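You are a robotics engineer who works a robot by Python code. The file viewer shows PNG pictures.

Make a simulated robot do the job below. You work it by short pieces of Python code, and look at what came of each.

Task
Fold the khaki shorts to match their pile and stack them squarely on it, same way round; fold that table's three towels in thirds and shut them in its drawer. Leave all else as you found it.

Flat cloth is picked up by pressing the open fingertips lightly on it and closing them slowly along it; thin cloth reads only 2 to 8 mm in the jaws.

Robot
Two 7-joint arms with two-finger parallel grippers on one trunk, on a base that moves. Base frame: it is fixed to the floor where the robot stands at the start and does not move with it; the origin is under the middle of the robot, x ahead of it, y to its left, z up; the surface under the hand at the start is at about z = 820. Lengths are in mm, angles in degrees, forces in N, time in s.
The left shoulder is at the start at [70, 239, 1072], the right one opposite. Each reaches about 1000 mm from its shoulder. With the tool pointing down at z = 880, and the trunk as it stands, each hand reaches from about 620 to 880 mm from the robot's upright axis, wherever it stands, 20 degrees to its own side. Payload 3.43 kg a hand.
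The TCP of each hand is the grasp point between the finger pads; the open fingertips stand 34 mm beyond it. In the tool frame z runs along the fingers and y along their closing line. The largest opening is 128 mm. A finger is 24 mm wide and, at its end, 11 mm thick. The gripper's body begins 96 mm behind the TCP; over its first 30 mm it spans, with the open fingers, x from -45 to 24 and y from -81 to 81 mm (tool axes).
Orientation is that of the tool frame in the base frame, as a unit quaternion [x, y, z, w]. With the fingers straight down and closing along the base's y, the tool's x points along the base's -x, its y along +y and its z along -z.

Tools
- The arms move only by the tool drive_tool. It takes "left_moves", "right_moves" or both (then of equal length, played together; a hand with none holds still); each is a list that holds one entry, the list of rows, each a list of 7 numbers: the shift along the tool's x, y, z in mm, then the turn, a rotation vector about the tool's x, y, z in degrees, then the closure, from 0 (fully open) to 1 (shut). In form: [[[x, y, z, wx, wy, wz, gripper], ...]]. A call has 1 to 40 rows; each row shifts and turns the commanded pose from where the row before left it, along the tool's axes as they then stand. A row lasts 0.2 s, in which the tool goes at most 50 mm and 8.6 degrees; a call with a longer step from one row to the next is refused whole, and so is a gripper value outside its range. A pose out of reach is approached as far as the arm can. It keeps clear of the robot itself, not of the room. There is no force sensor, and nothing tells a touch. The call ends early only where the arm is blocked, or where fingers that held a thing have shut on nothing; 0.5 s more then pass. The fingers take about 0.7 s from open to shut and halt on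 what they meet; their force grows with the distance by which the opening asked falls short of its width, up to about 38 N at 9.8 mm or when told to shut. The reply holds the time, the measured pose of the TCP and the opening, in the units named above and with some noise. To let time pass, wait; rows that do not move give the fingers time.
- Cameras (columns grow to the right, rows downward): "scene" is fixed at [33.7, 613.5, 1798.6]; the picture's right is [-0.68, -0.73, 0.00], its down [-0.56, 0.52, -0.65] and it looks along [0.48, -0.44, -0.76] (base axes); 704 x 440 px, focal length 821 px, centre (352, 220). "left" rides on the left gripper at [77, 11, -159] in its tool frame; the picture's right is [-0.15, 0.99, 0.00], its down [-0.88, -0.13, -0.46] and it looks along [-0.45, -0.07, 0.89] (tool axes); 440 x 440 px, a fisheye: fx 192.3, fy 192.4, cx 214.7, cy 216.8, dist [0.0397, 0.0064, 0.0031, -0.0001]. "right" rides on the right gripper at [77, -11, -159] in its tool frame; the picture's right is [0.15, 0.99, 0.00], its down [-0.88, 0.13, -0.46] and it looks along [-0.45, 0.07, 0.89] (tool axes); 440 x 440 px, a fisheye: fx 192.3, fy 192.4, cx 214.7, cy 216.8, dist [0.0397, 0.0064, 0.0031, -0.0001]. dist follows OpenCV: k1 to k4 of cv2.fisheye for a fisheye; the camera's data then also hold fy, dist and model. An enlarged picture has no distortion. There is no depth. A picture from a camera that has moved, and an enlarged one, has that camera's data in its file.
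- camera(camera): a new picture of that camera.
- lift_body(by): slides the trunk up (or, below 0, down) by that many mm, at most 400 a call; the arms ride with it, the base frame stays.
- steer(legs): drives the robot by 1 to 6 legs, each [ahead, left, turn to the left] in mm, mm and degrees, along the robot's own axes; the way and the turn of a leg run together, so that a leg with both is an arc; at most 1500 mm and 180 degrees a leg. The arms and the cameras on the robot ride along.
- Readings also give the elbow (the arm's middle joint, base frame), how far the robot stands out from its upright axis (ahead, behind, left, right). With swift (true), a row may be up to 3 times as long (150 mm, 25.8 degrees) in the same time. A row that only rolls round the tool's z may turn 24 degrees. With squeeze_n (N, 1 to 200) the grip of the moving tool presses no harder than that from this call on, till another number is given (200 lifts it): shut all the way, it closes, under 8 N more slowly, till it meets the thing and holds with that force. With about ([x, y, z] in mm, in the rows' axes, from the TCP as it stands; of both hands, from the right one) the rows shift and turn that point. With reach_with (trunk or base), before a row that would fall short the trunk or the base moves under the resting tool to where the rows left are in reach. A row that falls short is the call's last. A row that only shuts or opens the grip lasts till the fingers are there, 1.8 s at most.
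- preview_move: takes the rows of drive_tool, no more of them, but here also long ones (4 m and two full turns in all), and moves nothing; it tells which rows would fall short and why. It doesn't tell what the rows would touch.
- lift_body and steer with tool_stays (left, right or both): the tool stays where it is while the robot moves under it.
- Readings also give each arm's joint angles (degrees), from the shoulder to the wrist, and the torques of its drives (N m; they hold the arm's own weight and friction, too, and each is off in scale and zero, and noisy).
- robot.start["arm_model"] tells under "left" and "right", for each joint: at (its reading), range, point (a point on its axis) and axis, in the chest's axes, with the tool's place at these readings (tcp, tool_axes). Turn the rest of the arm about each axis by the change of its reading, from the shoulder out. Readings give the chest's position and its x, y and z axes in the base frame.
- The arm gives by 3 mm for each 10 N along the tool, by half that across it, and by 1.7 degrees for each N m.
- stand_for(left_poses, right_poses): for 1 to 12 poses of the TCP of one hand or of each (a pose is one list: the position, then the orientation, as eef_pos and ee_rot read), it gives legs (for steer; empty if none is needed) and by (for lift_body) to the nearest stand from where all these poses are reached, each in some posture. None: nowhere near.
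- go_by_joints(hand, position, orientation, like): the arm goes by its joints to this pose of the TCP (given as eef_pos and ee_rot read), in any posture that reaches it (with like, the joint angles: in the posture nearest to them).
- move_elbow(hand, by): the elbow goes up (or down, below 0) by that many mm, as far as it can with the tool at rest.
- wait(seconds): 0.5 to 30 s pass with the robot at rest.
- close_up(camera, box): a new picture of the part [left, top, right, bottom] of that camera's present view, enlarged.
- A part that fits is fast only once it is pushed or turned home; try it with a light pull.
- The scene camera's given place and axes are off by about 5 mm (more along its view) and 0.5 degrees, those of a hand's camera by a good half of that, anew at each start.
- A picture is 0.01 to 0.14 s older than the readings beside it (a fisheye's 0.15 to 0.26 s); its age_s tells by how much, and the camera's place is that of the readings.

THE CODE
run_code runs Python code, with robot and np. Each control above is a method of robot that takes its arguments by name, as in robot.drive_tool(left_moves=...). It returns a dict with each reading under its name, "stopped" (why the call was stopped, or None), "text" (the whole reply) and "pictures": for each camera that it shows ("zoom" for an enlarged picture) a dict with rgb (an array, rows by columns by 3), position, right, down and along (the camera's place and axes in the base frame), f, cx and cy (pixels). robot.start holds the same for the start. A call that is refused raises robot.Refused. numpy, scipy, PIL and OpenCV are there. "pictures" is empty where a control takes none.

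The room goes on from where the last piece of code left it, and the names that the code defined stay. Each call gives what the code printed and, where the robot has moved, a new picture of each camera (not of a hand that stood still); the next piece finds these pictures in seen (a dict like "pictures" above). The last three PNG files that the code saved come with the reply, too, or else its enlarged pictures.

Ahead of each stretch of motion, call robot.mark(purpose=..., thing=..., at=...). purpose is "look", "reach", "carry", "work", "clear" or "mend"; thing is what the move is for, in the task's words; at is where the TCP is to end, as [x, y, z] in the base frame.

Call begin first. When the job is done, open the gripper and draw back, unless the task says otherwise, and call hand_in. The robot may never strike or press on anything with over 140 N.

Request:
begin()

```text
The code runs in /workdir/runs/start0.
clock: 0.0
left_eef_pos: [561.7, 382.0, 1015.7]
left_ee_rot: [0.0, 1.0, 0.0, -0.002]
left_opening: 127.9
left_joint angles: [122.0, 57.4, -106.4, 101.4, 108.6, -97.5, 42.8]
left_joint torques: [19.05, -8.25, 10.27, -2.8, -0.08, -0.14, 0.19]
left_elbow: [293.0, 584.0, 1201.0]
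right_eef_pos: [436.3, -69.6, 963.2]
right_ee_rot: [0.0, 1.0, 0.0, -0.001]
right_opening: 127.9
right_joint angles: [101.5, 27.0, -80.4, 124.9, 106.8, -96.1, 99.7]
right_joint torques: [31.77, -2.21, 13.3, -2.2, 0.05, 0.04, -0.17]
right_elbow: [457.0, -405.0, 1156.0]
trunk travel left (down, up): [-552.0, 388.0]
robot x, y, heading: [2.6, -3.1, 0.1]
stands out: [620.0, 300.0, 660.0, 470.0]
chest position: [4.2, 1.2, 1071.6]
chest axes: [[1.0, 0.0, -0.0039], [0.0, 1.0, -0.0011], [0.0039, 0.0011, 1.0]]
at 0 s; pictures: scene, right, left
```

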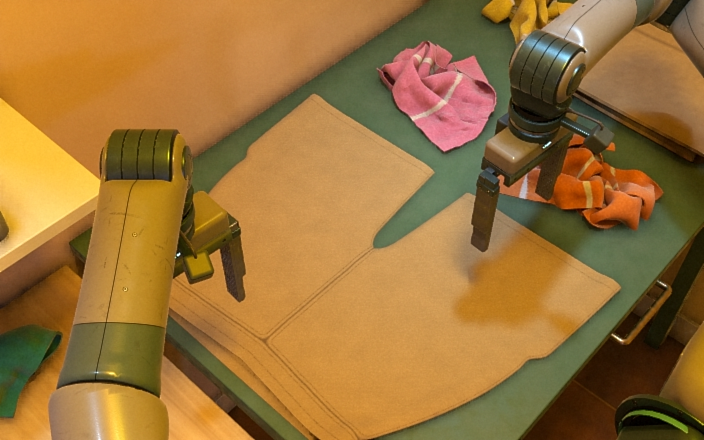

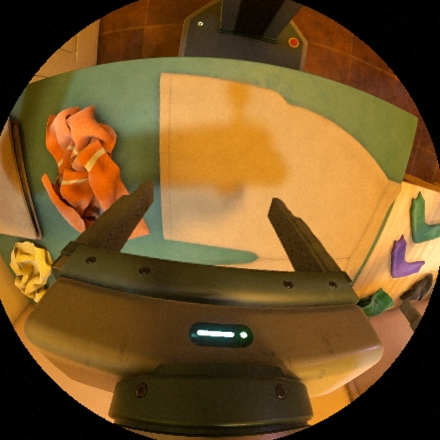

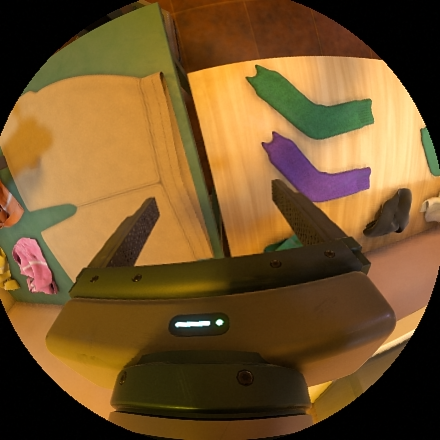

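```python
import pprint
s=robot.start
for k,v in s.items():
    if k!='pictures' and k!='text': print(k, v)
for k,p in s['pictures'].items():
    print(k,{a:b for a,b in p.items() if a!='rgb'})
print([m for m in dir(robot) if not m.startswith('_')])
r=robot.close_up(camera='scene',box=[440,0,704,260])
r=robot.close_up(camera='scene',box=[540,200,704,400])
```

```text
stopped None
clock 0.0
left_eef_pos [561.7, 382.0, 1015.7]
left_ee_rot [0.0, 1.0, 0.0, -0.002]
left_opening 127.9
left_joint angles [122.0, 57.4, -106.4, 101.4, 108.6, -97.5, 42.8]
left_joint torques [19.05, -8.25, 10.27, -2.8, -0.08, -0.14, 0.19]
left_elbow [293.0, 584.0, 1201.0]
right_eef_pos [436.3, -69.6, 963.2]
right_ee_rot [0.0, 1.0, 0.0, -0.001]
right_opening 127.9
right_joint angles [101.5, 27.0, -80.4, 124.9, 106.8, -96.1, 99.7]
right_joint torques [31.77, -2.21, 13.3, -2.2, 0.05, 0.04, -0.17]
right_elbow [457.0, -405.0, 1156.0]
trunk travel left (down, up) [-552.0, 388.0]
robot x, y, heading [2.6, -3.1, 0.1]
stands out [620.0, 300.0, 660.0, 470.0]
chest position [4.2, 1.2, 1071.6]
chest axes [[1.0, 0.0, -0.0039], [0.0, 1.0, -0.0011], [0.0039, 0.0011, 1.0]]
arm_model {'left': {'at': [122.04, 57.43, -106.36, 101.45, 108.61, -97.51, 42.8], 'range': [[-66.0, 170.0], [-23.0, 147.0], [-147.0, 147.0], [2.0, 144.0], [-164.0, 164.0], [-115.0, 115.0], [-172.0, 172.0]], 'point': [[65.8, 162.1, 0.8], [65.8, 238.3, 0.9], [124.4, 346.6, 37.9], [288.1, 582.3, 130.7], [386.4, 533.3, 155.4], [552.8, 379.1, 185.6], [553.0, 379.3, 130.6]], 'axis': [[0.0, -1.0, -0.0011], [-0.5338, -0.0009, 0.8456], [-0.4552, -0.8424, -0.2883], [0.3116, 0.1526, -0.9379], [-0.7272, 0.6737, -0.1319], [-0.6791, -0.734, -0.0048], [-0.0041, -0.0027, 1.0]], 'slides': [False, False, False, False, False, False, False], 'tcp': [553.8, 379.8, -50.4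], 'tool_axes': [[-1.0, -0.0004, -0.0041], [-0.0004, 1.0, 0.0027], [0.0041, 0.0027, -1.0]]}, 'right': {'at': [101.47, 26.97, -80.39, 124.91, 106.78, -96.06, 99.69], 'range': [[-66.0, 170.0], [-23.0, 147.0], [-147.0, 147.0], [2.0, 144.0], [-164.0, 164.0], [-115.0, 115.0], [-172.0, 172.0]], 'point': [[65.8, -164.4, 0.4], [65.8, -240.6, 0.4], [178.0, -298.9, 23.5], [452.9, -406.3, 85.9], [465.7, -296.5, 106.9], [427.3, -72.2, 131.2], [427.6, -72.1, 76.2]], 'axis': [[0.0, -1.0, -0.0011], [0.2027, 0.0011, -0.9792], [0.8727, -0.4538, 0.1801], [-0.274, -0.1498, 0.95], [-0.1681, 0.9801, 0.1061], [0.9857, 0.1683, 0.007], [0.0068, 0.0017, -1.0]], 'slides': [False, False, False, False, False, False, False], 'tcp': [428.9, -71.8, -104.8], 'tool_axes': [[-1.0, 0.0001, -0.0068], [0.0001, 1.0, 0.0017], [0.0068, 0.0017, -1.0]]}}
scene {'position': array([  33.7,  613.5, 1798.6]), 'right': array([-0.6821, -0.7313,  0.    ]), 'down': array([-0.5556,  0.5182, -0.6502]), 'along': array([ 0.4755, -0.4435, -0.7598]), 'f': 821.1, 'cx': 352.0, 'cy': 220.0, 'age_s': 0.086}
right {'position': array([ 358.9,  -80.8, 1122.4]), 'right': array([-1.461e-01,  9.892e-01, -4.000e-04]), 'down': array([0.8811, 0.1302, 0.4547]), 'along': array([ 0.4498,  0.0661, -0.8906]), 'f': 192.3, 'cx': 214.7, 'cy': 216.8, 'fy': 192.4, 'dist': array([ 0.0397,  0.0064,  0.0031, -0.0001]), 'model': 'fisheye', 'age_s': 0.248}
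left {'position': array([ 483.7,  393.2, 1175.1]), 'right': array([0.1463, 0.9893, 0.    ]), 'down': array([ 0.882 , -0.1304,  0.4526]), 'along': array([ 0.4478, -0.0662, -0.8917]), 'f': 192.3, 'cx': 214.7, 'cy': 216.8, 'fy': 192.4, 'dist': array([ 0.0397,  0.0064,  0.0031, -0.0001]), 'model': 'fisheye', 'age_s': 0.228}
['Refused', 'start']
at 0 s; pictures: 002_zoom.png, 003_zoom.png
```

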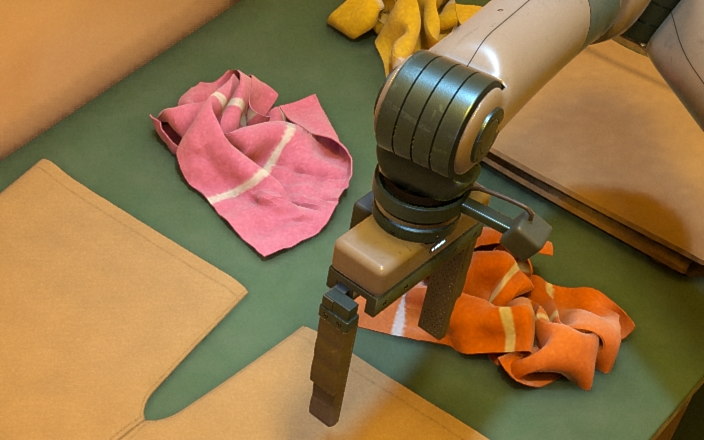

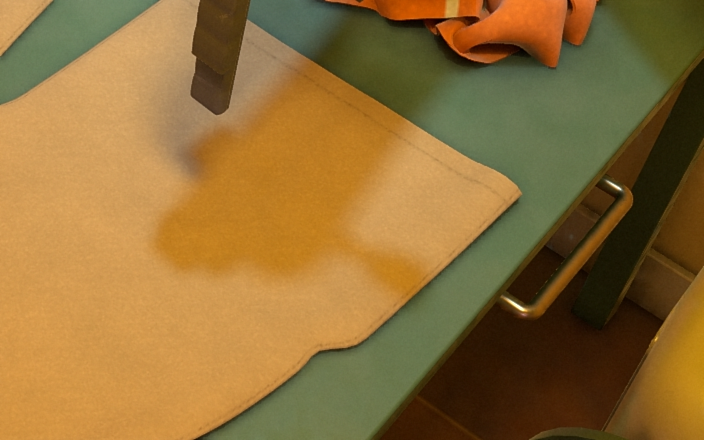

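```python
import cv2
from PIL import Image
from scipy.spatial.transform import Rotation as Rot
def proj(p,P):
    P=np.asarray(P,float); d=P-np.array(p['position'])
    x=d@np.array(p['right']); y=d@np.array(p['down']); z=d@np.array(p['along'])
    if p.get('model')=='fisheye':
        r=np.hypot(x,y); th=np.arctan2(r,z); k=p['dist']
        td=th*(1+k[0]*th**2+k[1]*th**4+k[2]*th**6+k[3]*th**8)
        s=td/np.maximum(r,1e-9)
        return np.stack([p['cx']+p['f']*x*s,p['cy']+p.get('fy',p['f'])*y*s],-1)
    z=np.where(z<1,1e-3,z)
    return np.stack([p['cx']+p['f']*x/z,p['cy']+p.get('fy',p['f'])*y/z],-1)
def ray(p,u,v):
    a=(u-p['cx'])/p['f']; b=(v-p['cy'])/p.get('fy',p['f'])
    if p.get('model')=='fisheye':
        td=np.hypot(a,b); k=p['dist']; th=td
        for i in range(30):
            th=td/(1+k[0]*th**2+k[1]*th**4+k[2]*th**6+k[3]*th**8)
        s=np.sin(th)/max(td,1e-9); d=np.array([a*s,b*s,np.cos(th)])
    else: d=np.array([a,b,1.])
    w=d[0]*np.array(p['right'])+d[1]*np.array(p['down'])+d[2]*np.array(p['along'])
    return w/np.linalg.norm(w)
def unp(p,u,v,z=820):
    w=ray(p,u,v); o=np.array(p['position']); return o+w*(z-o[2])/w[2]
def tri(*obs):
    A=np.zeros((3,3)); b=np.zeros(3)
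    for p,u,v in obs:
        w=ray(p,u,v); M=np.eye(3)-np.outer(w,w); A+=M; b+=M@np.array(p['position'])
    X=np.linalg.solve(A,b)
    res=[np.linalg.norm(np.cross(X-np.array(p['position']),ray(p,u,v))) for p,u,v in obs]
    return X.round(1),np.round(res,1)
def ortho(p,xr=(200,950),yr=(-800,500),z=820,s=1.0,grid=50,name=None):
    # picture: up = +x, left = +y
    xs=np.arange(xr[1],xr[0],-1/s); ys=np.arange(yr[1],yr[0],-1/s)
    X,Y=np.meshgrid(xs,ys,indexing='ij')
    uv=proj(p,np.stack([X,Y,np.full_like(X,z)],-1)).astype(np.float32)
    im=cv2.remap(np.ascontiguousarray(p['rgb']).astype(np.uint8),uv[...,0],uv[...,1],cv2.INTER_CUBIC)
    if grid:
        ov=im.copy()
        for x in range(int(np.ceil(xr[0]/grid))*grid,xr[1]+1,grid):
            r=int(round((xr[1]-x)*s)); cv2.line(ov,(0,r),(im.shape[1],r),(255,255,255),1)
        for y in range(int(np.ceil(yr[0]/grid))*grid,yr[1]+1,grid):
            c=int(round((yr[1]-y)*s)); cv2.line(ov,(c,0),(c,im.shape[0]),(255,255,255),1)
        im=cv2.addWeighted(ov,0.25,im,0.75,0)
        st=grid if grid*s>=45 else grid*2
        for x in range(int(np.ceil(xr[0]/st))*st,xr[1]+1,st):
            r=int(round((xr[1]-x)*s)); cv2.putText(im,str(x),(2,r+4),0,0.4,(0,255,255),1,cv2.LINE_AA)
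        for y in range(int(np.ceil(yr[0]/st))*st,yr[1]+1,st):
            c=int(round((yr[1]-y)*s)); cv2.putText(im,str(y),(c-14,12),0,0.4,(0,255,255),1,cv2.LINE_AA)
    if name: Image.fromarray(im).save(name)
    return im
P0=s['pictures']
ortho(P0['scene'],name='a.png',yr=(-800,550))
ortho(P0['right'],name='b.png',yr=(-800,550))
ortho(P0['left'],name='c.png',yr=(-450,900))
```

```text
at 0 s; pictures: a.png, b.png, c.png
```

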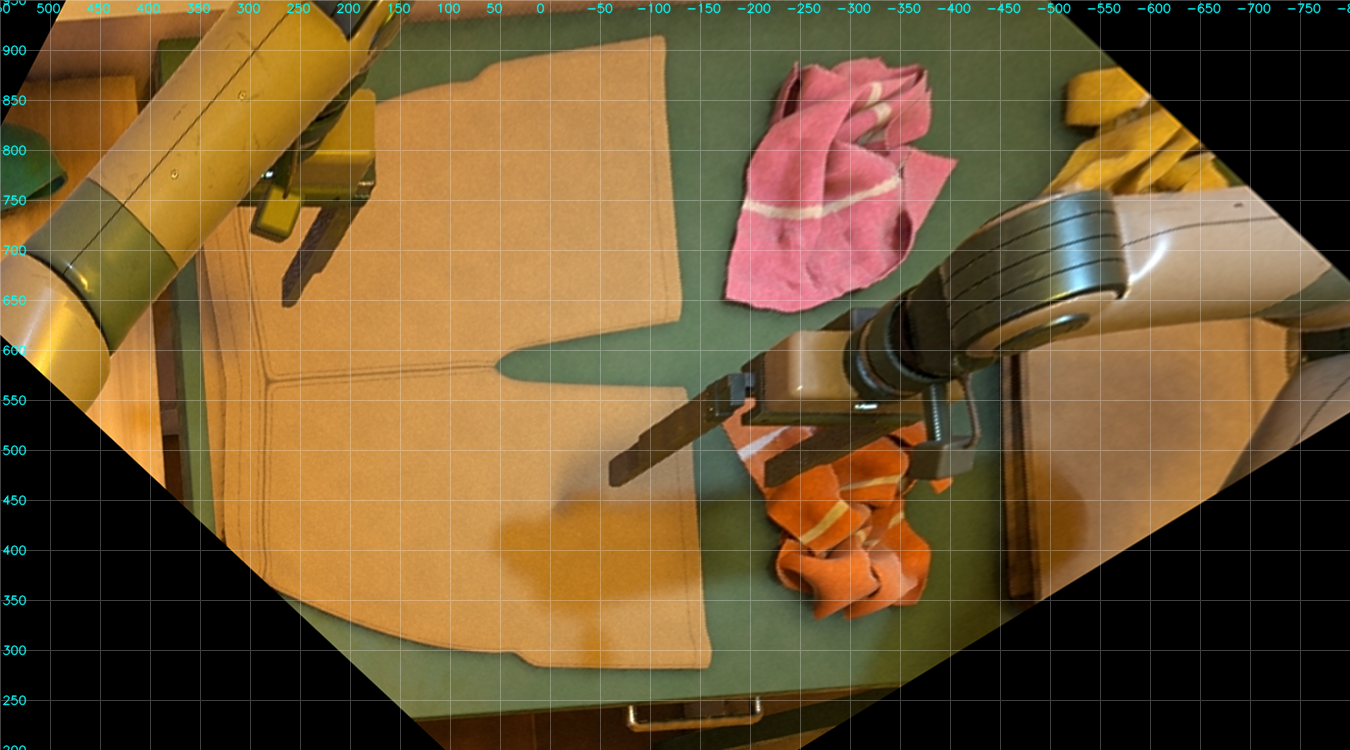

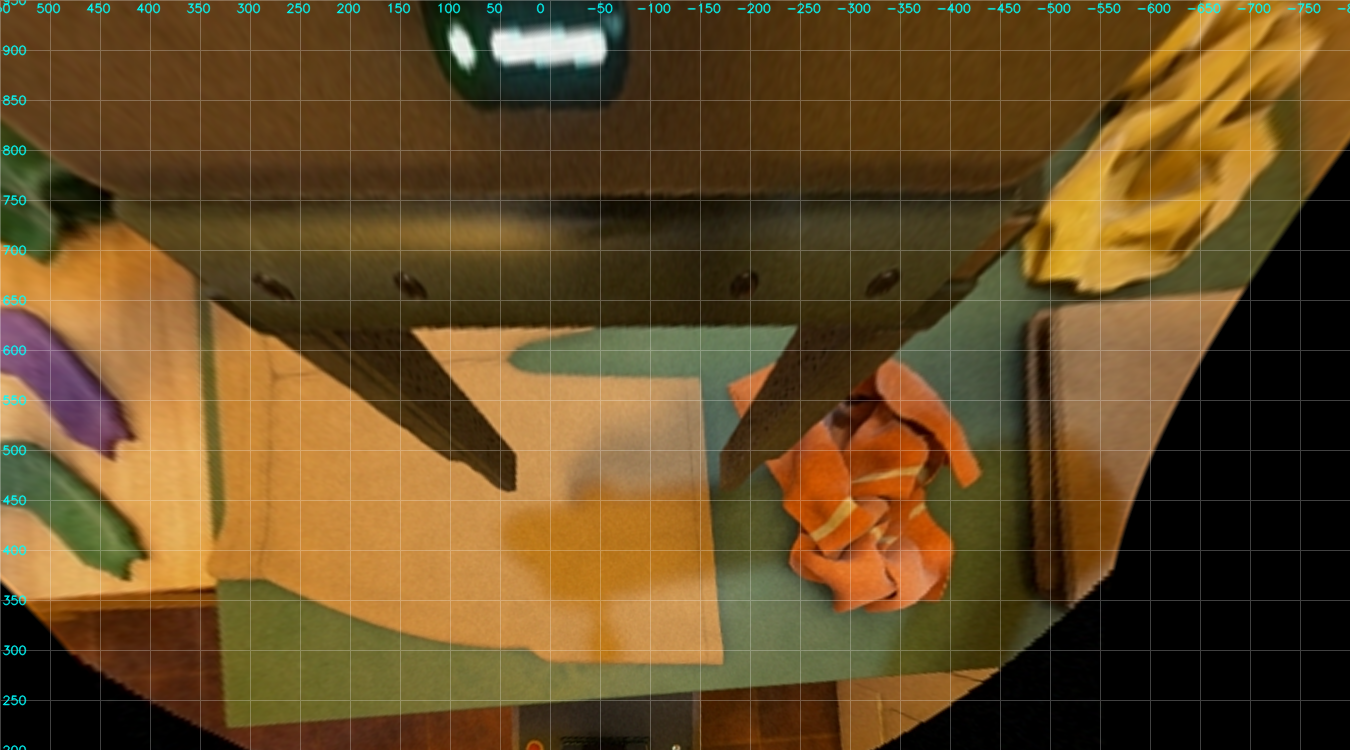

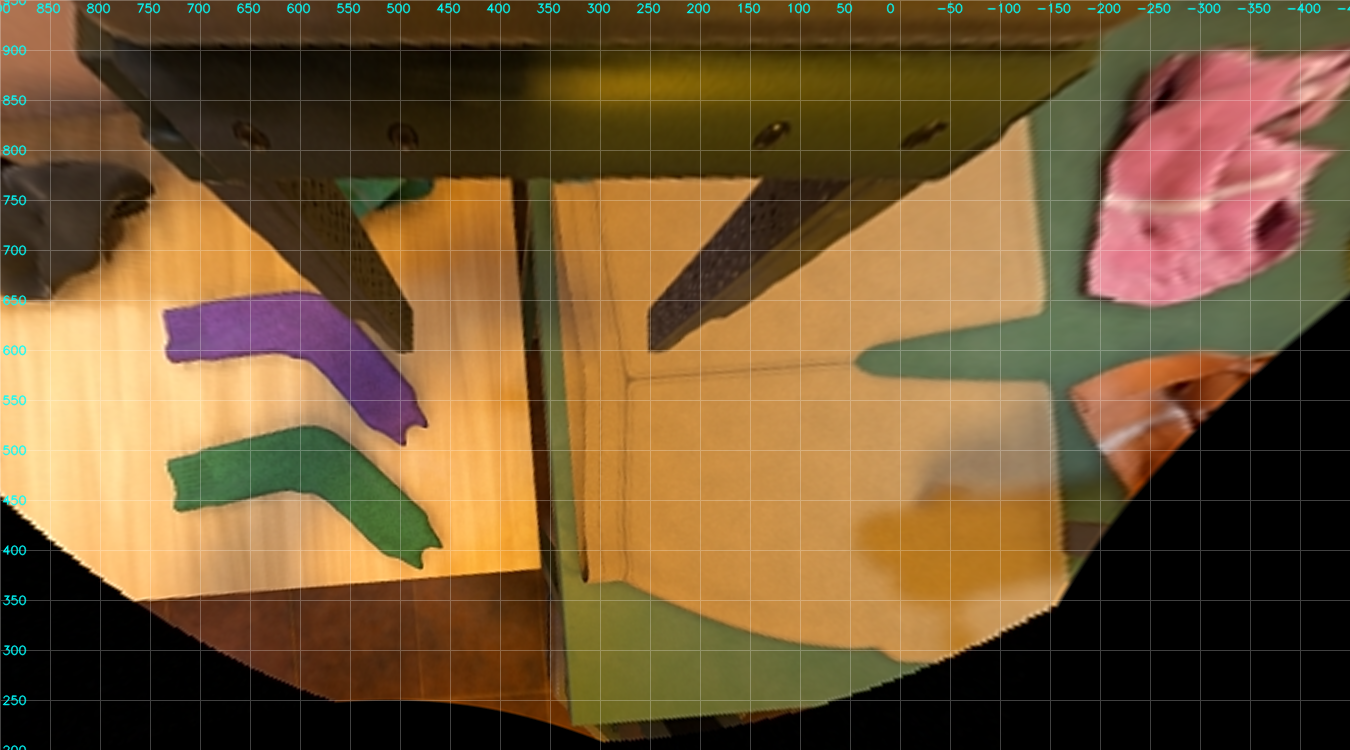

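```python
z1=robot.close_up(camera='scene',box=[560,10,704,180])['pictures']['zoom']
z2=robot.close_up(camera='right',box=[0,90,130,270])['pictures']['zoom']
z3=robot.close_up(camera='left',box=[100,50,240,260])['pictures']['zoom']
print({a:b for a,b in z2.items() if a!='rgb'}, z2['rgb'].shape)
```

```text
{'position': array([ 358.9,  -80.8, 1122.4]), 'right': array([-1.461e-01,  9.892e-01, -4.000e-04]), 'down': array([0.8811, 0.1302, 0.4547]), 'along': array([ 0.4498,  0.0661, -0.8906]), 'f': 169.3, 'cx': 362.8, 'cy': 362.8, 'age_s': 0.248} (440, 440, 3)
at 0 s; pictures: 004_zoom.png, 005_zoom.png, 006_zoom.png
```

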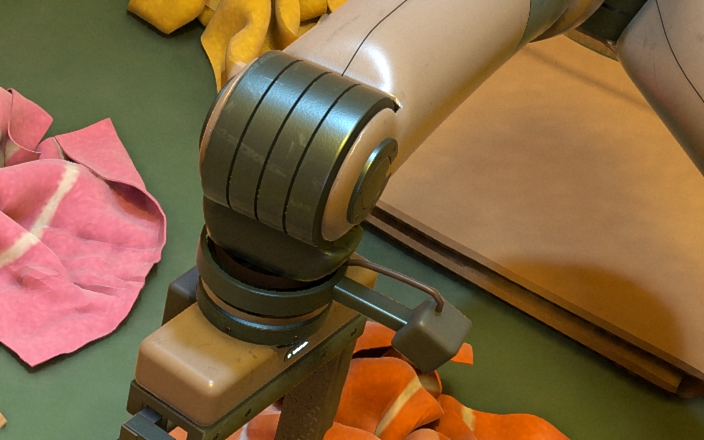

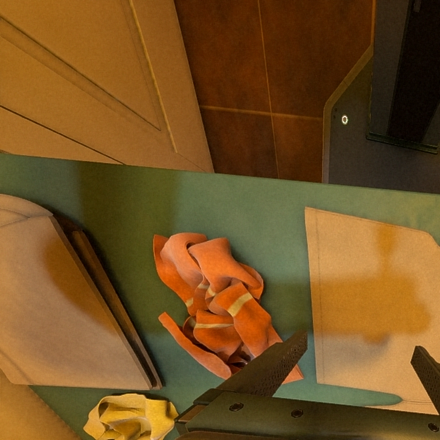

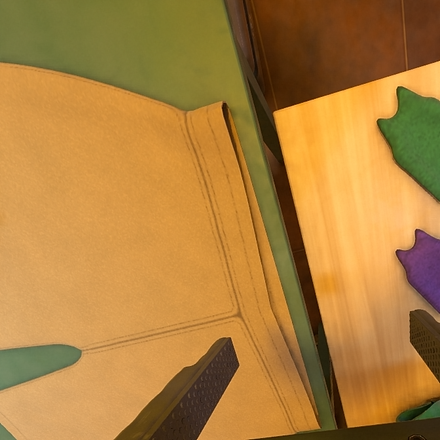

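```python
print('door bottom',unp(z2,175,2,0),unp(z2,214,170,0))
print('base corner',unp(z2,324,105,200),unp(z2,324,105,0))
sc=P0['scene'];R0=P0['right'];L0=P0['left']
def o2p(p,x,y,z=820):
    uv=proj(p,[x,y,z]); return (p,uv[0],uv[1])
print('crotch',tri(o2p(sc,583,54),o2p(R0,591,42),o2p(L0,587,45)))
print('seam x',tri(o2p(sc,569,281),o2p(R0,571,277),o2p(L0,571,271)))
print('hem near',tri(o2p(sc,282,-160),o2p(R0,286,-173)))
print('hem inner',tri(o2p(sc,563,-136),o2p(R0,572,-150),o2p(L0,568,-149)))
zz=robot.close_up(camera='right',box=[0,0,440,220])['pictures']['zoom']
zz=robot.close_up(camera='right',box=[0,200,110,340])['pictures']['zoom']
zz=robot.close_up(camera='left',box=[0,180,130,340])['pictures']['zoom']
```

```text
door bottom [-405.31579766 -870.85085238    0.        ] [  19.96851833 -839.33702799    0.        ]
base corner [-141.31630272 -289.92065694  200.        ] [-249.77603878 -335.26338394    0.        ]
crotch (array([589.3,  45.1, 815.9]), array([6.1, 4.5, 3.4]))
seam x (array([570.2, 276.1, 820.5]), array([4.8, 0.3, 4.7]))
hem near (array([ 284.4, -175.5,  804. ]), array([3., 3.]))
hem inner (array([ 568.5, -146.2,  818.5]), array([7.5, 5.2, 2.9]))
at 0 s; pictures: 007_zoom.png, 008_zoom.png, 009_zoom.png
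```

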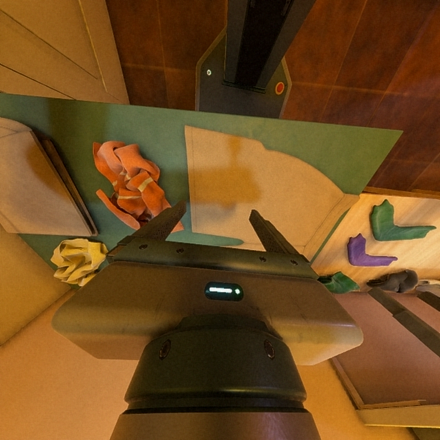

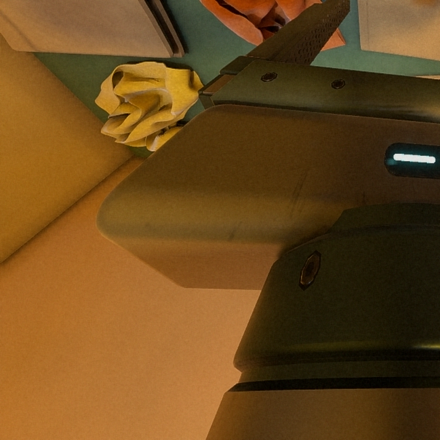

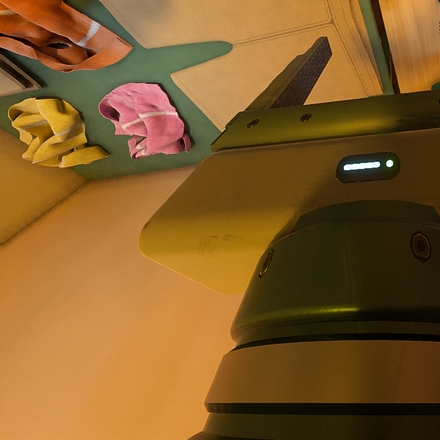

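```python
R_DOWN=Rot.from_quat([0,1,0,0])
def ori(yaw=0,pitch=0,roll=0):
    # yaw about base z; pitch>0: fingers lean toward hand's 'ahead' (+x at yaw 0); roll>0: fingers lean toward hand's left (+y at yaw 0)
    return Rot.from_euler('z',yaw,degrees=True)*Rot.from_euler('y',-pitch,degrees=True)*Rot.from_euler('x',roll,degrees=True)*R_DOWN
ST={k:v for k,v in robot.start.items() if k not in('pictures',)}
CMD={h:[np.array(ST[h+'_eef_pos'],float),Rot.from_quat(ST[h+'_ee_rot']),0.0] for h in('left','right')}
def upd(r):
    for k,v in r.items():
        if k!='pictures': ST[k]=v
def sync(h=None):
    for hh in ([h] if h else ['left','right']):
        CMD[hh][0]=np.array(ST[hh+'_eef_pos'],float); CMD[hh][1]=Rot.from_quat(ST[hh+'_ee_rot'])
def rel(h,poses):
    p,R,g=CMD[h]; rows=[]
    for (p2,R2,g2) in poses:
        d=R.inv().apply(np.array(p2)-p); w=(R.inv()*R2).as_rotvec(degrees=True)
        rows.append([float(x) for x in [*d,*w,min(1,max(0,g2))]]); p,R,g=np.array(p2,float),R2,g2
    return rows
r=robot.preview_move(right_moves=[rel('right',[([620,-470,1020],ori(0),0)])])
print(r['text']); print(r.keys())
```

```text
every row is in reach
dict_keys(['stopped', 'text', 'every row is in reach', 'pictures'])
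at 0 s; pictures: scene
```

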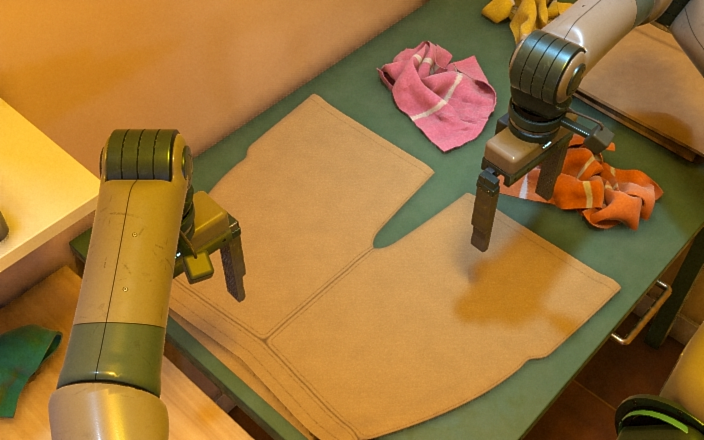

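```python
def fish(cam,scale=2,name='a.png'):
    im=cv2.resize(np.ascontiguousarray(cam['rgb']),None,fx=scale,fy=scale,interpolation=cv2.INTER_CUBIC); Image.fromarray(im).save(name)
zs=robot.close_up(camera='right',box=[300,270,420,410])['pictures']['zoom']
zs2=robot.close_up(camera='left',box=[290,280,410,420])['pictures']['zoom']
zs3=robot.close_up(camera='scene',box=[0,60,200,330])['pictures']['zoom']
```

```text
at 0 s; pictures: 012_zoom.png, 013_zoom.png, 014_zoom.png
```

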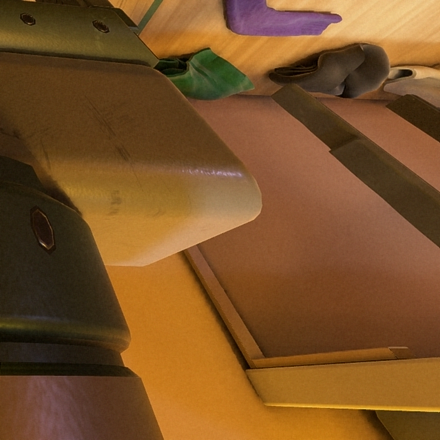

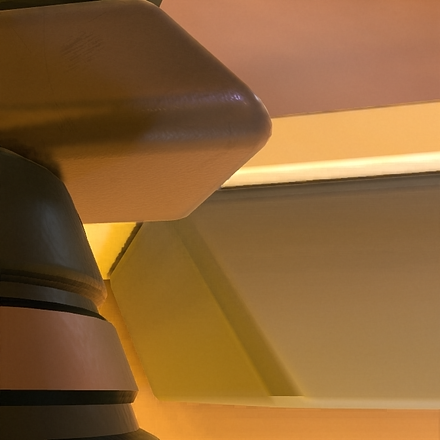

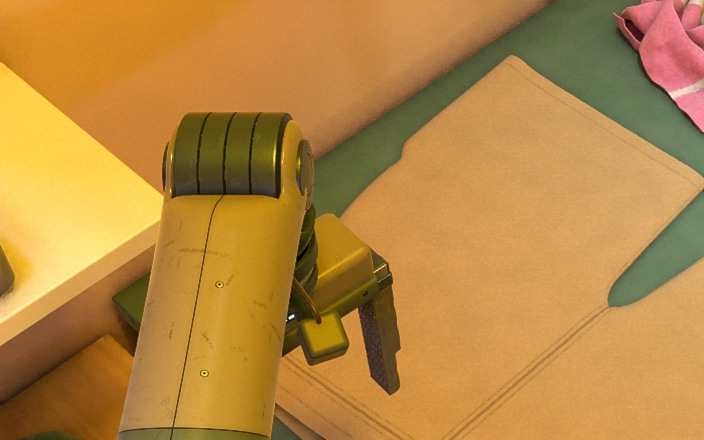

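```python
print(tri((zs3,181,208),(zs,266,405)))
print(tri((zs3,181,208),(zs,246,370)))
AM=robot.start['arm_model']
def fk(h,q,chest=None):
    m=AM[h]; Rm=np.eye(3); t=np.zeros(3); pts=[]; axs=[]
    for i in range(7):
        p=np.array(m['point'][i]); a=np.array(m['axis'][i]); a=a/np.linalg.norm(a)
        pts.append(Rm@p+t); axs.append(Rm@a)
        Ri=Rot.from_rotvec(a*np.radians(q[i]-m['at'][i])).as_matrix()
        t=Rm@(p-Ri@p)+t; Rm=Rm@Ri
    tcp=Rm@np.array(m['tcp'])+t; Rt=Rm@np.array(m['tool_axes']).T
    return tcp,Rt,np.array(pts),np.array(axs)
for h in('left','right'):
    tcp,Rt,pts,axs=fk(h,AM[h]['at']); print(tcp,pts,np.linalg.norm(pts[3]-pts[1]),np.linalg.norm(pts[5]-pts[3]),np.linalg.norm(tcp-pts[5]))
print('wall/table back',unp(zs3,545,5),unp(zs3,320,160),'back-left corner',unp(zs3,112,297))
```

```text
(array([ 769.4,  328.3, 1089.6]), array([55.7, 55.7]))
(array([ 776.3,  328.8, 1077.3]), array([50.7, 50.7]))
[553.8 379.8 -50.4] [[ 65.8 162.1   0.8]
 [ 65.8 238.3   0.9]
 [124.4 346.6  37.9]
 [288.1 582.3 130.7]
 [386.4 533.3 155.4]
 [552.8 379.1 185.6]
 [553.  379.3 130.6]] 429.65256894379206 338.1868418492948 236.00315675854847
[ 428.9  -71.8 -104.8] [[ 6.580e+01 -1.644e+02  4.000e-01]
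 [ 6.580e+01 -2.406e+02  4.000e-01]
 [ 1.780e+02 -2.989e+02  2.350e+01]
 [ 4.529e+02 -4.063e+02  8.590e+01]
 [ 4.657e+02 -2.965e+02  1.069e+02]
 [ 4.273e+02 -7.220e+01  1.312e+02]
 [ 4.276e+02 -7.210e+01  7.620e+01]] 429.6663240236544 338.12757947260087 236.0057626415084
wall/table back [ 951.81070907 -197.81259105  820.        ] [923.82841588 140.08639457 820.        ] back-left corner [909.46793725 390.51531255 820.        ]
at 0 s; pictures: none, as the robot has not moved
```

```python
for uv in [(246,370),(266,405),(185,250),(440,362),(440,410),(390,350),(378,412),(395,438)]: print('zs',uv,ray(zs,*uv).round(3))
for uv in [(135,222),(105,280),(158,398),(440,408),(440,172),(220,188),(440,155),(440,100),(272,118)]: print('zs2',uv,ray(zs2,*uv).round(3))
for uv in [(181,208),(0,62),(0,318),(0,345)]: print('zs3',uv,ray(zs3,*uv).round(3),[unp(zs3,*uv,z).round() for z in (1150,1200,1250,1300)])
```

```text
zs (246, 370) [ 0.758  0.652 -0.02 ]
zs (266, 405) [0.757 0.653 0.007]
zs (185, 250) [ 0.743  0.655 -0.139]
zs (440, 362) [ 0.583  0.813 -0.022]
zs (440, 410) [0.616 0.788 0.009]
zs (390, 350) [ 0.615  0.788 -0.031]
zs (378, 412) [0.666 0.746 0.01 ]
zs (395, 438) [0.668 0.744 0.026]
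zs2 (135, 222) [ 0.916  0.361 -0.174]
zs2 (105, 280) [ 0.959  0.262 -0.11 ]
zs2 (158, 398) [0.962 0.274 0.001]
zs2 (440, 408) [0.817 0.577 0.006]
zs2 (440, 172) [ 0.653  0.74  -0.16 ]
zs2 (220, 188) [ 0.828  0.524 -0.197]
zs2 (440, 155) [ 0.636  0.752 -0.174]
zs2 (440, 100) [ 0.577  0.787 -0.22 ]
zs2 (272, 118) [ 0.714  0.649 -0.262]
zs3 (181, 208) [ 0.669 -0.239 -0.704] [array([ 650.,  393., 1150.]), array([ 602.,  410., 1200.]), array([ 555.,  427., 1250.]), array([ 507.,  444., 1300.])]
zs3 (0, 62) [ 0.774 -0.188 -0.604] [array([ 865.,  411., 1150.]), array([ 801.,  427., 1200.]), array([ 737.,  442., 1250.]), array([ 673.,  458., 1300.])]
zs3 (0, 318) [ 0.683 -0.099 -0.723] [array([ 646.,  525., 1150.]), array([ 599.,  532., 1200.]), array([ 552.,  538., 1250.]), array([ 505.,  545., 1300.])]
zs3 (0, 345) [ 0.672 -0.089 -0.735] [array([ 627.,  535., 1150.]), array([ 582.,  541., 1200.]), array([ 536.,  547., 1250.]), array([ 490.,  553., 1300.])]
at 0 s; pictures: none, as the robot has not moved
```

```python
from scipy.spatial.transform import Slerp
def expand(wps):
    # wps: list of dicts {'left':(p,R,g),'right':(p,R,g),'v':mm per row,'n':rows}; None keeps
    hands=[h for h in('left','right') if any(h in w for w in wps)]
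    cur={h:[CMD[h][0].copy(),CMD[h][1],CMD[h][2]] for h in hands}; out={h:[] for h in hands}
    for w in wps:
        tg={}; n=w.get('n',1)
        for h in hands:
            t=w.get(h,(None,None,None))
            tg[h]=[cur[h][0] if t[0] is None else np.array(t[0],float),cur[h][1] if t[1] is None else t[1],cur[h][2] if t[2] is None else t[2]]
            d=np.linalg.norm(tg[h][0]-cur[h][0]); a=np.degrees((cur[h][1].inv()*tg[h][1]).magnitude())
            n=max(n,int(np.ceil(d/w.get('v',45)-1e-6)),int(np.ceil(a/w.get('w',8.2)-1e-6)))
        for h in hands:
            rv=(cur[h][1].inv()*tg[h][1]).as_rotvec()
            for i in range(1,n+1):
                f=i/n
                out[h].append((cur[h][0]+(tg[h][0]-cur[h][0])*f,cur[h][1]*Rot.from_rotvec(rv*f),cur[h][2]+(tg[h][2]-cur[h][2])*f))
            cur[h]=tg[h]
    return out
def status():
    for h in('left','right'):
        e=np.array(ST[h+'_eef_pos'])-CMD[h][0]; a=np.degrees((CMD[h][1].inv()*Rot.from_quat(ST[h+'_ee_rot'])).magnitude())
        print(h,ST[h+'_eef_pos'],'err',e.round(1),round(a,1),'open',ST[h+'_opening'],'elbow',ST[h+'_elbow'],'q',ST[h+'_joint angles'])
    print('chest',ST['chest position'],'base',ST['robot x, y, heading'],'t',ST['clock'])
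def prev(wps):
    o=expand(wps); n=len(next(iter(o.values())))
    idx=list(range(n)) if n<=40 else sorted(set(np.linspace(0,n-1,40).round().astype(int)))
    r=robot.preview_move(**{h+'_moves':[rel(h,[o[h][i] for i in idx])] for h in o}); print(n,'rows:',r['text']); return 'every row is in reach' in r['text']
def go(wps,quiet=False,**kw):
    o=expand(wps); n=len(next(iter(o.values())))
    for i in range(0,n,40):
        r=robot.drive_tool(**{h+'_moves':[rel(h,o[h][i:i+40])] for h in o},**kw); upd(r)
        for h in o:
            p,R,g=o[h][i:i+40][-1]; CMD[h]=[np.array(p),R,g]
        if r['stopped']:
            print('STOPPED',r['stopped']); print(r['text']); status(); sync(); return r
    if not quiet: status()
    return r
def mark(purpose,thing,at): robot.mark(purpose=purpose,thing=thing,at=[float(x) for x in at])
TH=4.3
w=[{'right':([560,-300,1010],ori(2),0)},{'right':([650,-520,1010],ori(TH),0)}]
if prev(w):
    mark('look','pile of shorts',[650,-520,1010]); r=go(w); print(r['text'])
```

```text
12 rows: every row is in reach
left [561.6, 380.9, 1016.3] err [-0.1 -1.1  0.6] 0.1 open 127.9 elbow [293.0, 584.0, 1200.0] q [122.0, 57.4, -106.3, 101.4, 108.7, -97.6, 42.7]
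right [649.0, -520.8, 1010.5] err [-1.  -0.8  0.5] 0.4 open 127.9 elbow [326.0, -576.0, 1147.0] q [106.1, 56.0, -88.0, 71.1, 93.4, -107.0, 11.7]
chest [4.1, -0.2, 1071.4] base [2.6, -3.1, 0.1] t 3.6
clock: 3.6
left_eef_pos: [561.6, 380.9, 1016.3]
left_ee_rot: [0.0, 1.0, 0.0, -0.003]
left_opening: 127.9
left_joint angles: [122.0, 57.4, -106.3, 101.4, 108.7, -97.6, 42.7]
left_joint torques: [17.75, -8.21, 10.39, -2.65, -0.06, -0.09, 0.26]
left_elbow: [293.0, 584.0, 1200.0]
right_eef_pos: [649.0, -520.8, 1010.5]
right_ee_rot: [-0.036, 0.999, -0.001, 0.003]
right_opening: 127.9
right_joint angles: [106.1, 56.0, -88.0, 71.1, 93.4, -107.0, 11.7]
right_joint torques: [31.31, -6.45, 13.6, -1.03, 0.02, 0.22, 0.1]
right_elbow: [326.0, -576.0, 1147.0]
right joints allow a turn about the tool's z of: [160.0, -180.0]
trunk travel left (down, up): [-552.0, 388.0]
robot x, y, heading: [2.6, -3.1, 0.1]
stands out: [700.0, 300.0, 660.0, 650.0]
chest position: [4.1, -0.2, 1071.4]
chest axes: [[1.0, 0.0, -0.0039], [0.0, 1.0, 0.0002], [0.0039, -0.0002, 1.0]]
at 4 s; pictures: scene, right
```

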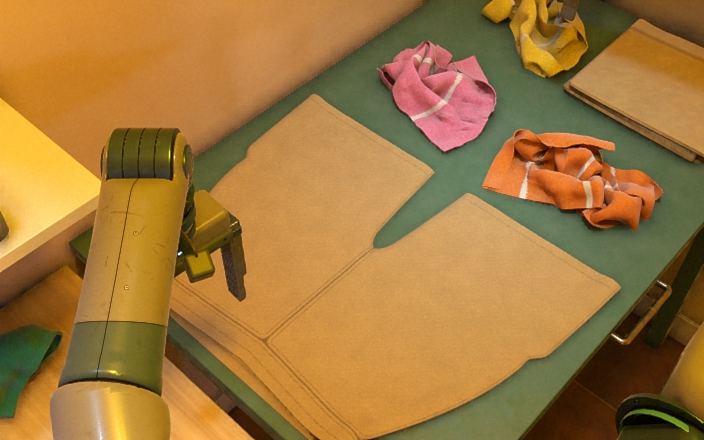

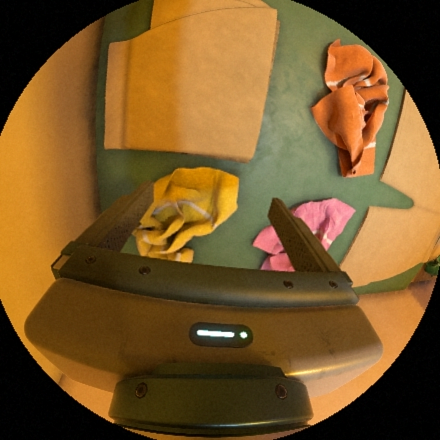

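```python
P1=dict(seen)
zp=robot.close_up(camera='right',box=[95,0,295,180])['pictures']['zoom']
zq=robot.close_up(camera='scene',box=[550,5,704,175])['pictures']['zoom']
Image.fromarray(cv2.resize(zp['rgb'],None,fx=2,fy=2,interpolation=cv2.INTER_CUBIC)).save('a.png')
ortho(zp,xr=(280,700),yr=(-830,-420),z=845,s=2,name='b.png')
Image.fromarray(cv2.resize(zq['rgb'],None,fx=1.5,fy=1.5,interpolation=cv2.INTER_CUBIC)).save('c.png')
```

```text
at 4 s; pictures: a.png, b.png, c.png
```

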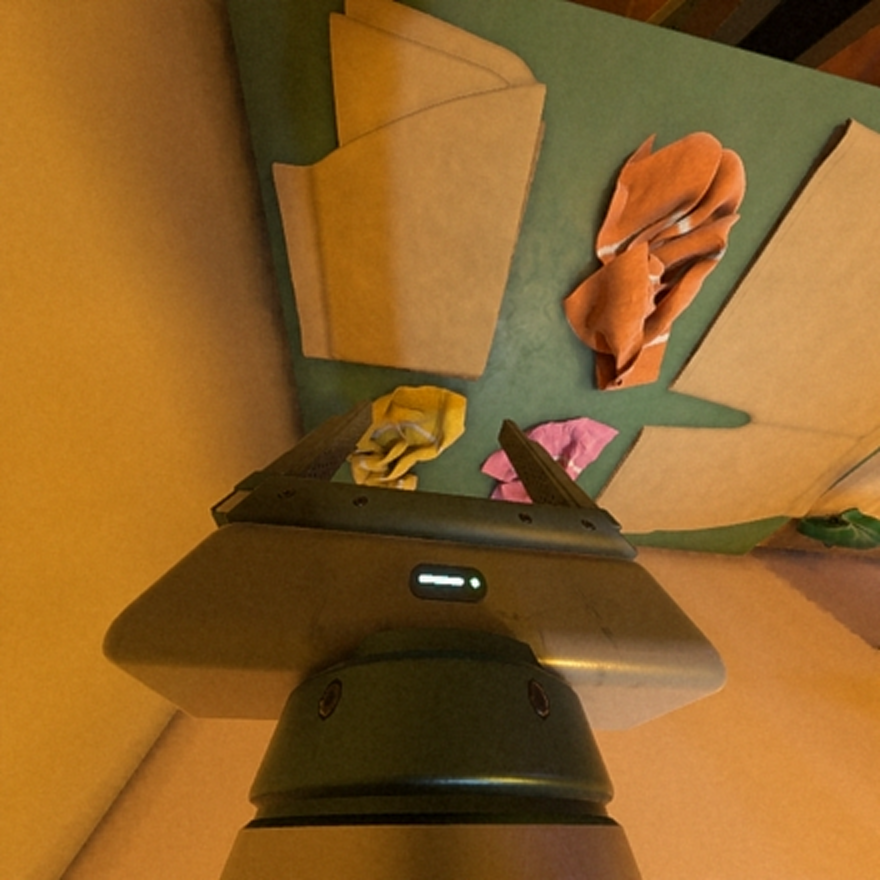

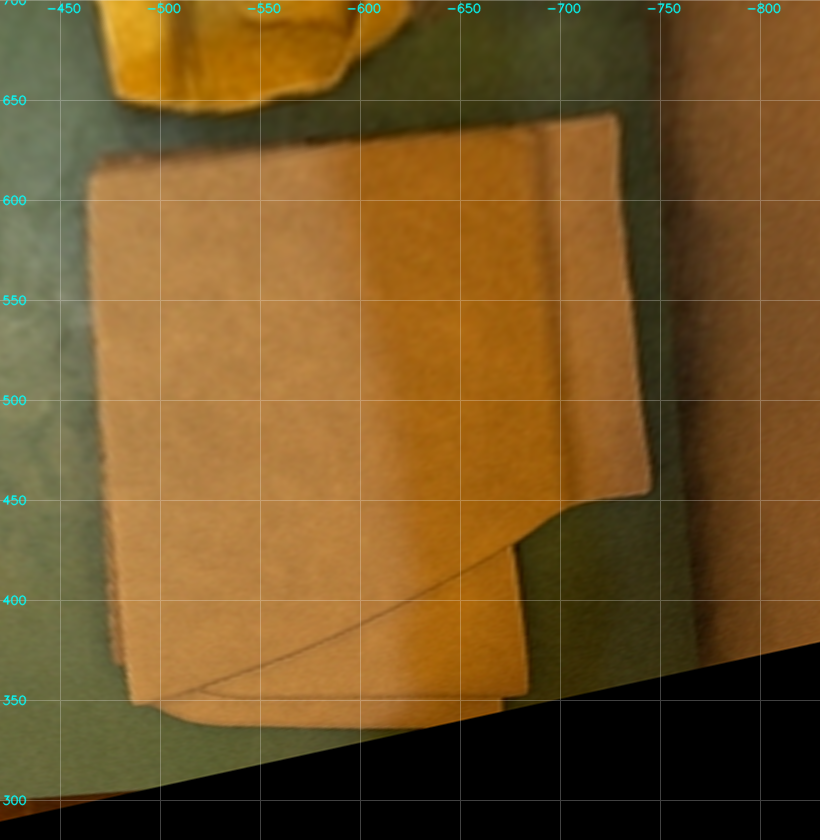

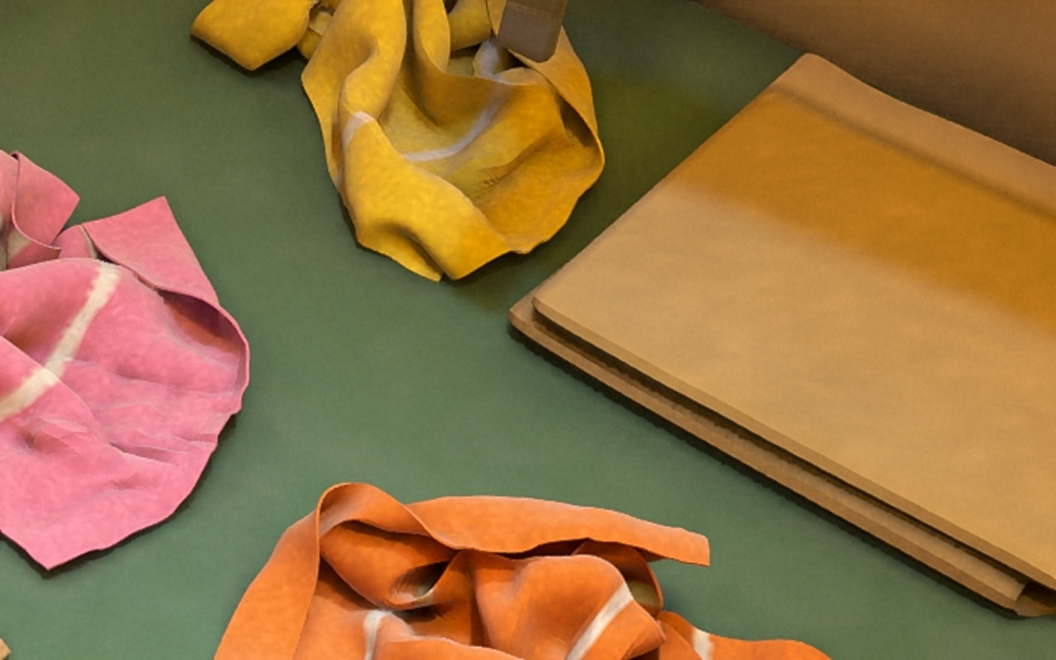

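```python
def zoom_at(cam,P,half,base=None):
    # enlarged picture round a 3D point
    b=base if base is not None else robot.camera(camera=cam)['pictures'][cam]
    u,v=proj(b,P); H,W=b['rgb'].shape[:2]; hw=half*W/H
    l=min(max(0,u-hw),W-2*hw); t=min(max(0,v-half),H-2*half)
    return robot.close_up(camera=cam,box=[int(l),int(t),int(l+2*hw),int(t+2*half)])['pictures']['zoom']
def patch(p,c,r=40,z=None,s=5,grid=10):
    z=c[2] if z is None else z
    x0=int(round(c[0]/10)*10); y0=int(round(c[1]/10)*10)
    return ortho(p,xr=(x0-r,x0+r),yr=(y0-r,y0+r),z=z,s=s,grid=grid)
def sheet(ims,cols,name):
    h=max(i.shape[0] for i in ims); w=max(i.shape[1] for i in ims); rows=(len(ims)+cols-1)//cols
    S=np.zeros((rows*(h+4),cols*(w+4),3),np.uint8)
    for k,i in enumerate(ims): S[(k//cols)*(h+4):(k//cols)*(h+4)+i.shape[0],(k%cols)*(w+4):(k%cols)*(w+4)+i.shape[1]]=i
    Image.fromarray(S).save(name)
F={'pileFL':(612,-465,845),'pileFR':(642,-728,845),'hemFI':(632,-138,822),'hemNI':(566,-143,822),'hemNO':(285,-167,822),'hemFO':(915,-118,822),'crotch':(586,48,822),'pileNL':(348,-487,845)}
Z1={}
for k,P in F.items():
    Z1[k]=(zoom_at('scene',P,37,P1['scene']),zoom_at('right',P,37,P1['right']))
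ks=list(F)
sheet([patch(Z1[k][j],F[k],s=4.5) for j in(0,1) for k in ks[:4]],4,'a.png')
sheet([patch(Z1[k][j],F[k],s=4.5) for j in(0,1) for k in ks[4:]],4,'b.png')
ortho(P0['right'],xr=(-1100,300),yr=(-1000,900),z=0,s=0.5,grid=100,name='c.png');
```

```text
at 4 s; pictures: a.png, b.png, c.png
```

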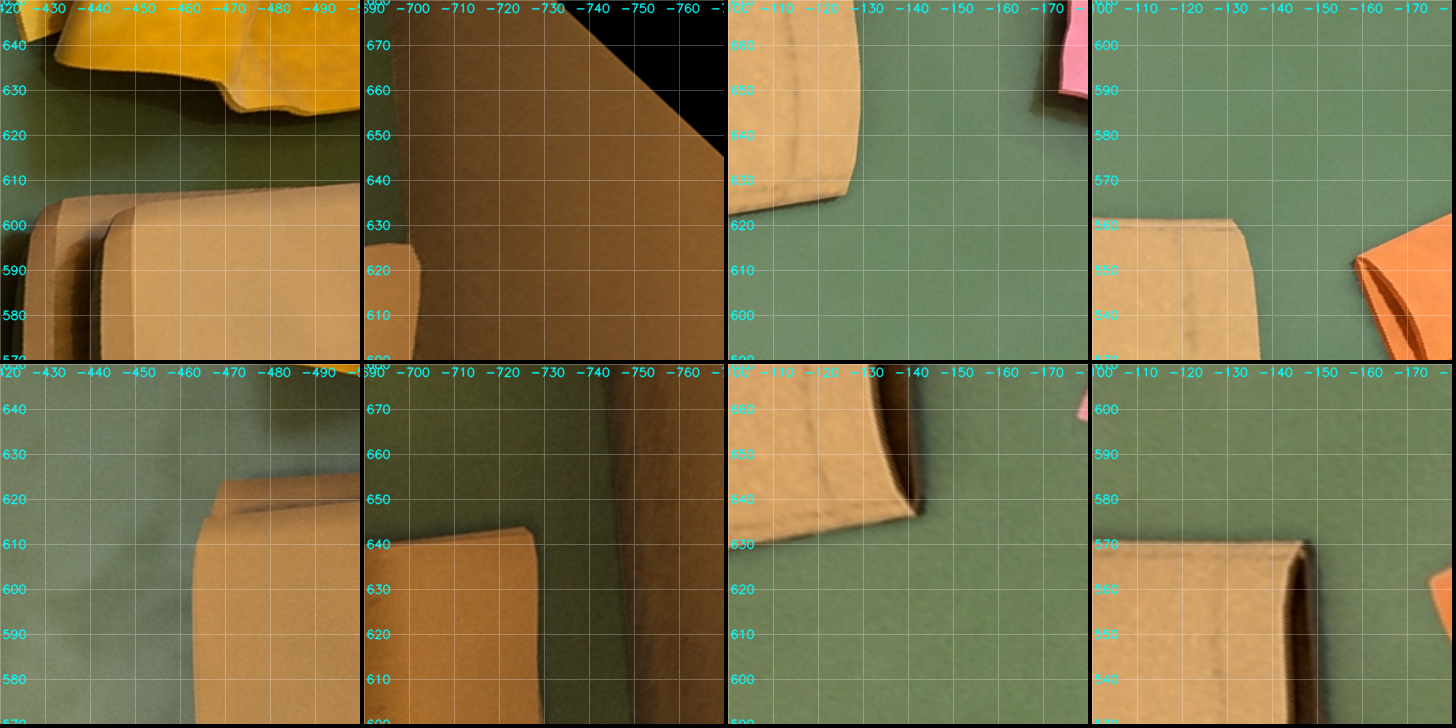

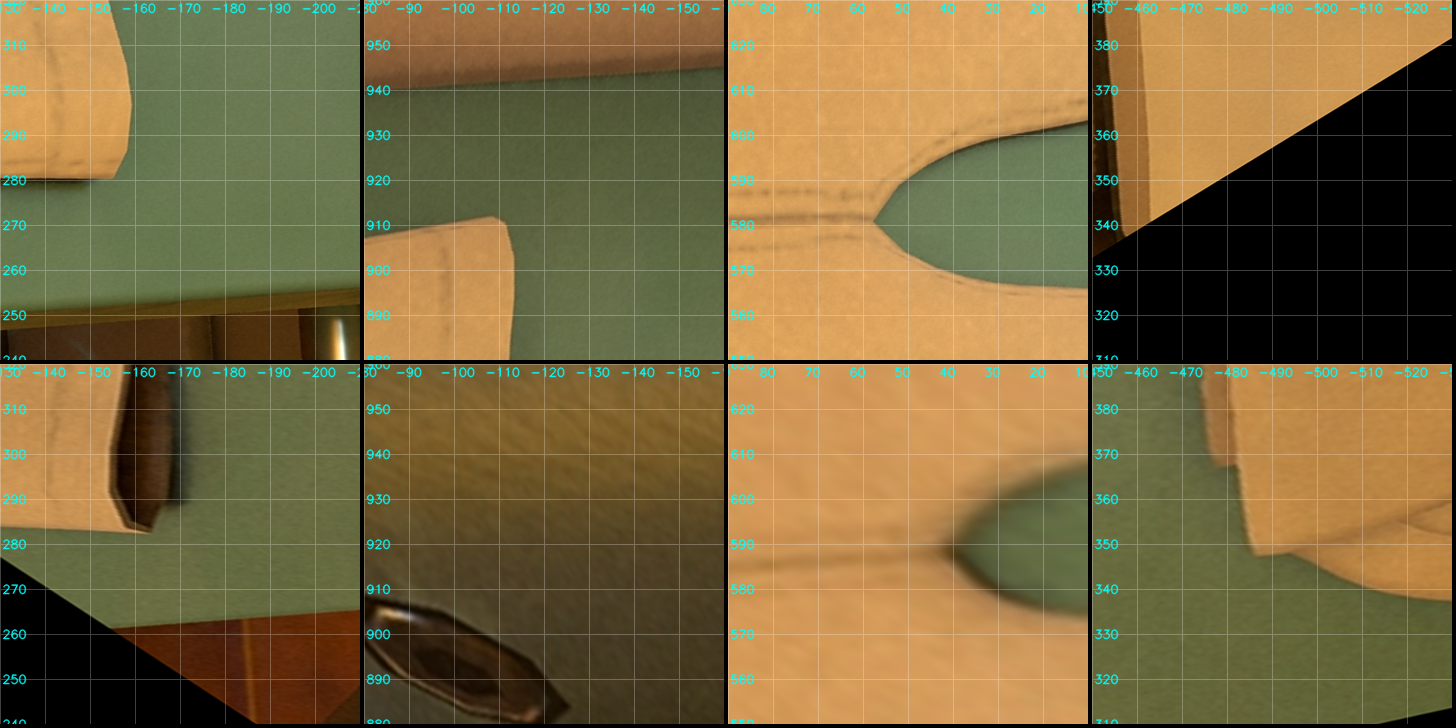

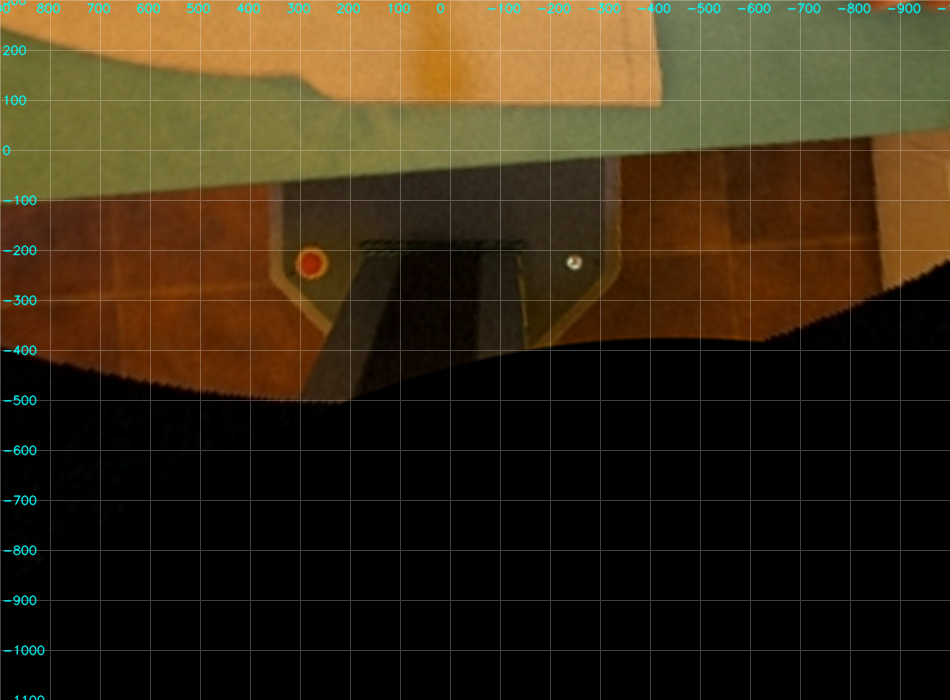

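```python
def tool_pt(h,v,st=None):
    st=st or ST
    return np.array(st[h+'_eef_pos'])+Rot.from_quat(st[h+'_ee_rot']).apply(v)
def draw_tips(p,h,st=None,sc=1):
    st=st or ST
    im=cv2.resize(np.ascontiguousarray(p['rgb']),None,fx=sc,fy=sc,interpolation=cv2.INTER_CUBIC); o=st[h+'_opening']/2
    for sg in(1,-1):
        q=proj(p,np.array([tool_pt(h,v,st) for v in [(12,sg*o,34),(12,sg*(o+11),34),(-12,sg*(o+11),34),(-12,sg*o,34)]]))
        cv2.polylines(im,[((q+0.5)*sc-0.5).round().astype(np.int32)],True,(0,255,255),1,cv2.LINE_AA)
    return im
t1=zoom_at('scene',tool_pt('left',(0,-69,30)),37,P1['scene'])
t2=zoom_at('scene',tool_pt('right',(0,69,30)),37,P1['scene'])
sheet([draw_tips(t1,'left'),draw_tips(t2,'right')],2,'a.png')
L1=robot.camera(camera='left')['pictures']['left']
t3=zoom_at('left',tool_pt('left',(0,-69,30)),37,L1);t4=zoom_at('left',tool_pt('left',(0,69,30)),37,L1)
t5=zoom_at('right',tool_pt('right',(0,-69,30)),37,P1['right']);t6=zoom_at('right',tool_pt('right',(0,69,30)),37,P1['right'])
sheet([draw_tips(t3,'left'),draw_tips(t4,'left'),draw_tips(t5,'right'),draw_tips(t6,'right')],2,'b.png')
zb=robot.close_up(camera='left',box=[100,0,300,80])['pictures']['zoom']
ortho(zb,xr=(-1100,300),yr=(-1000,900),z=0,s=0.5,grid=100,name='c.png');
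```

```text
at 4 s; pictures: a.png, b.png, c.png
```

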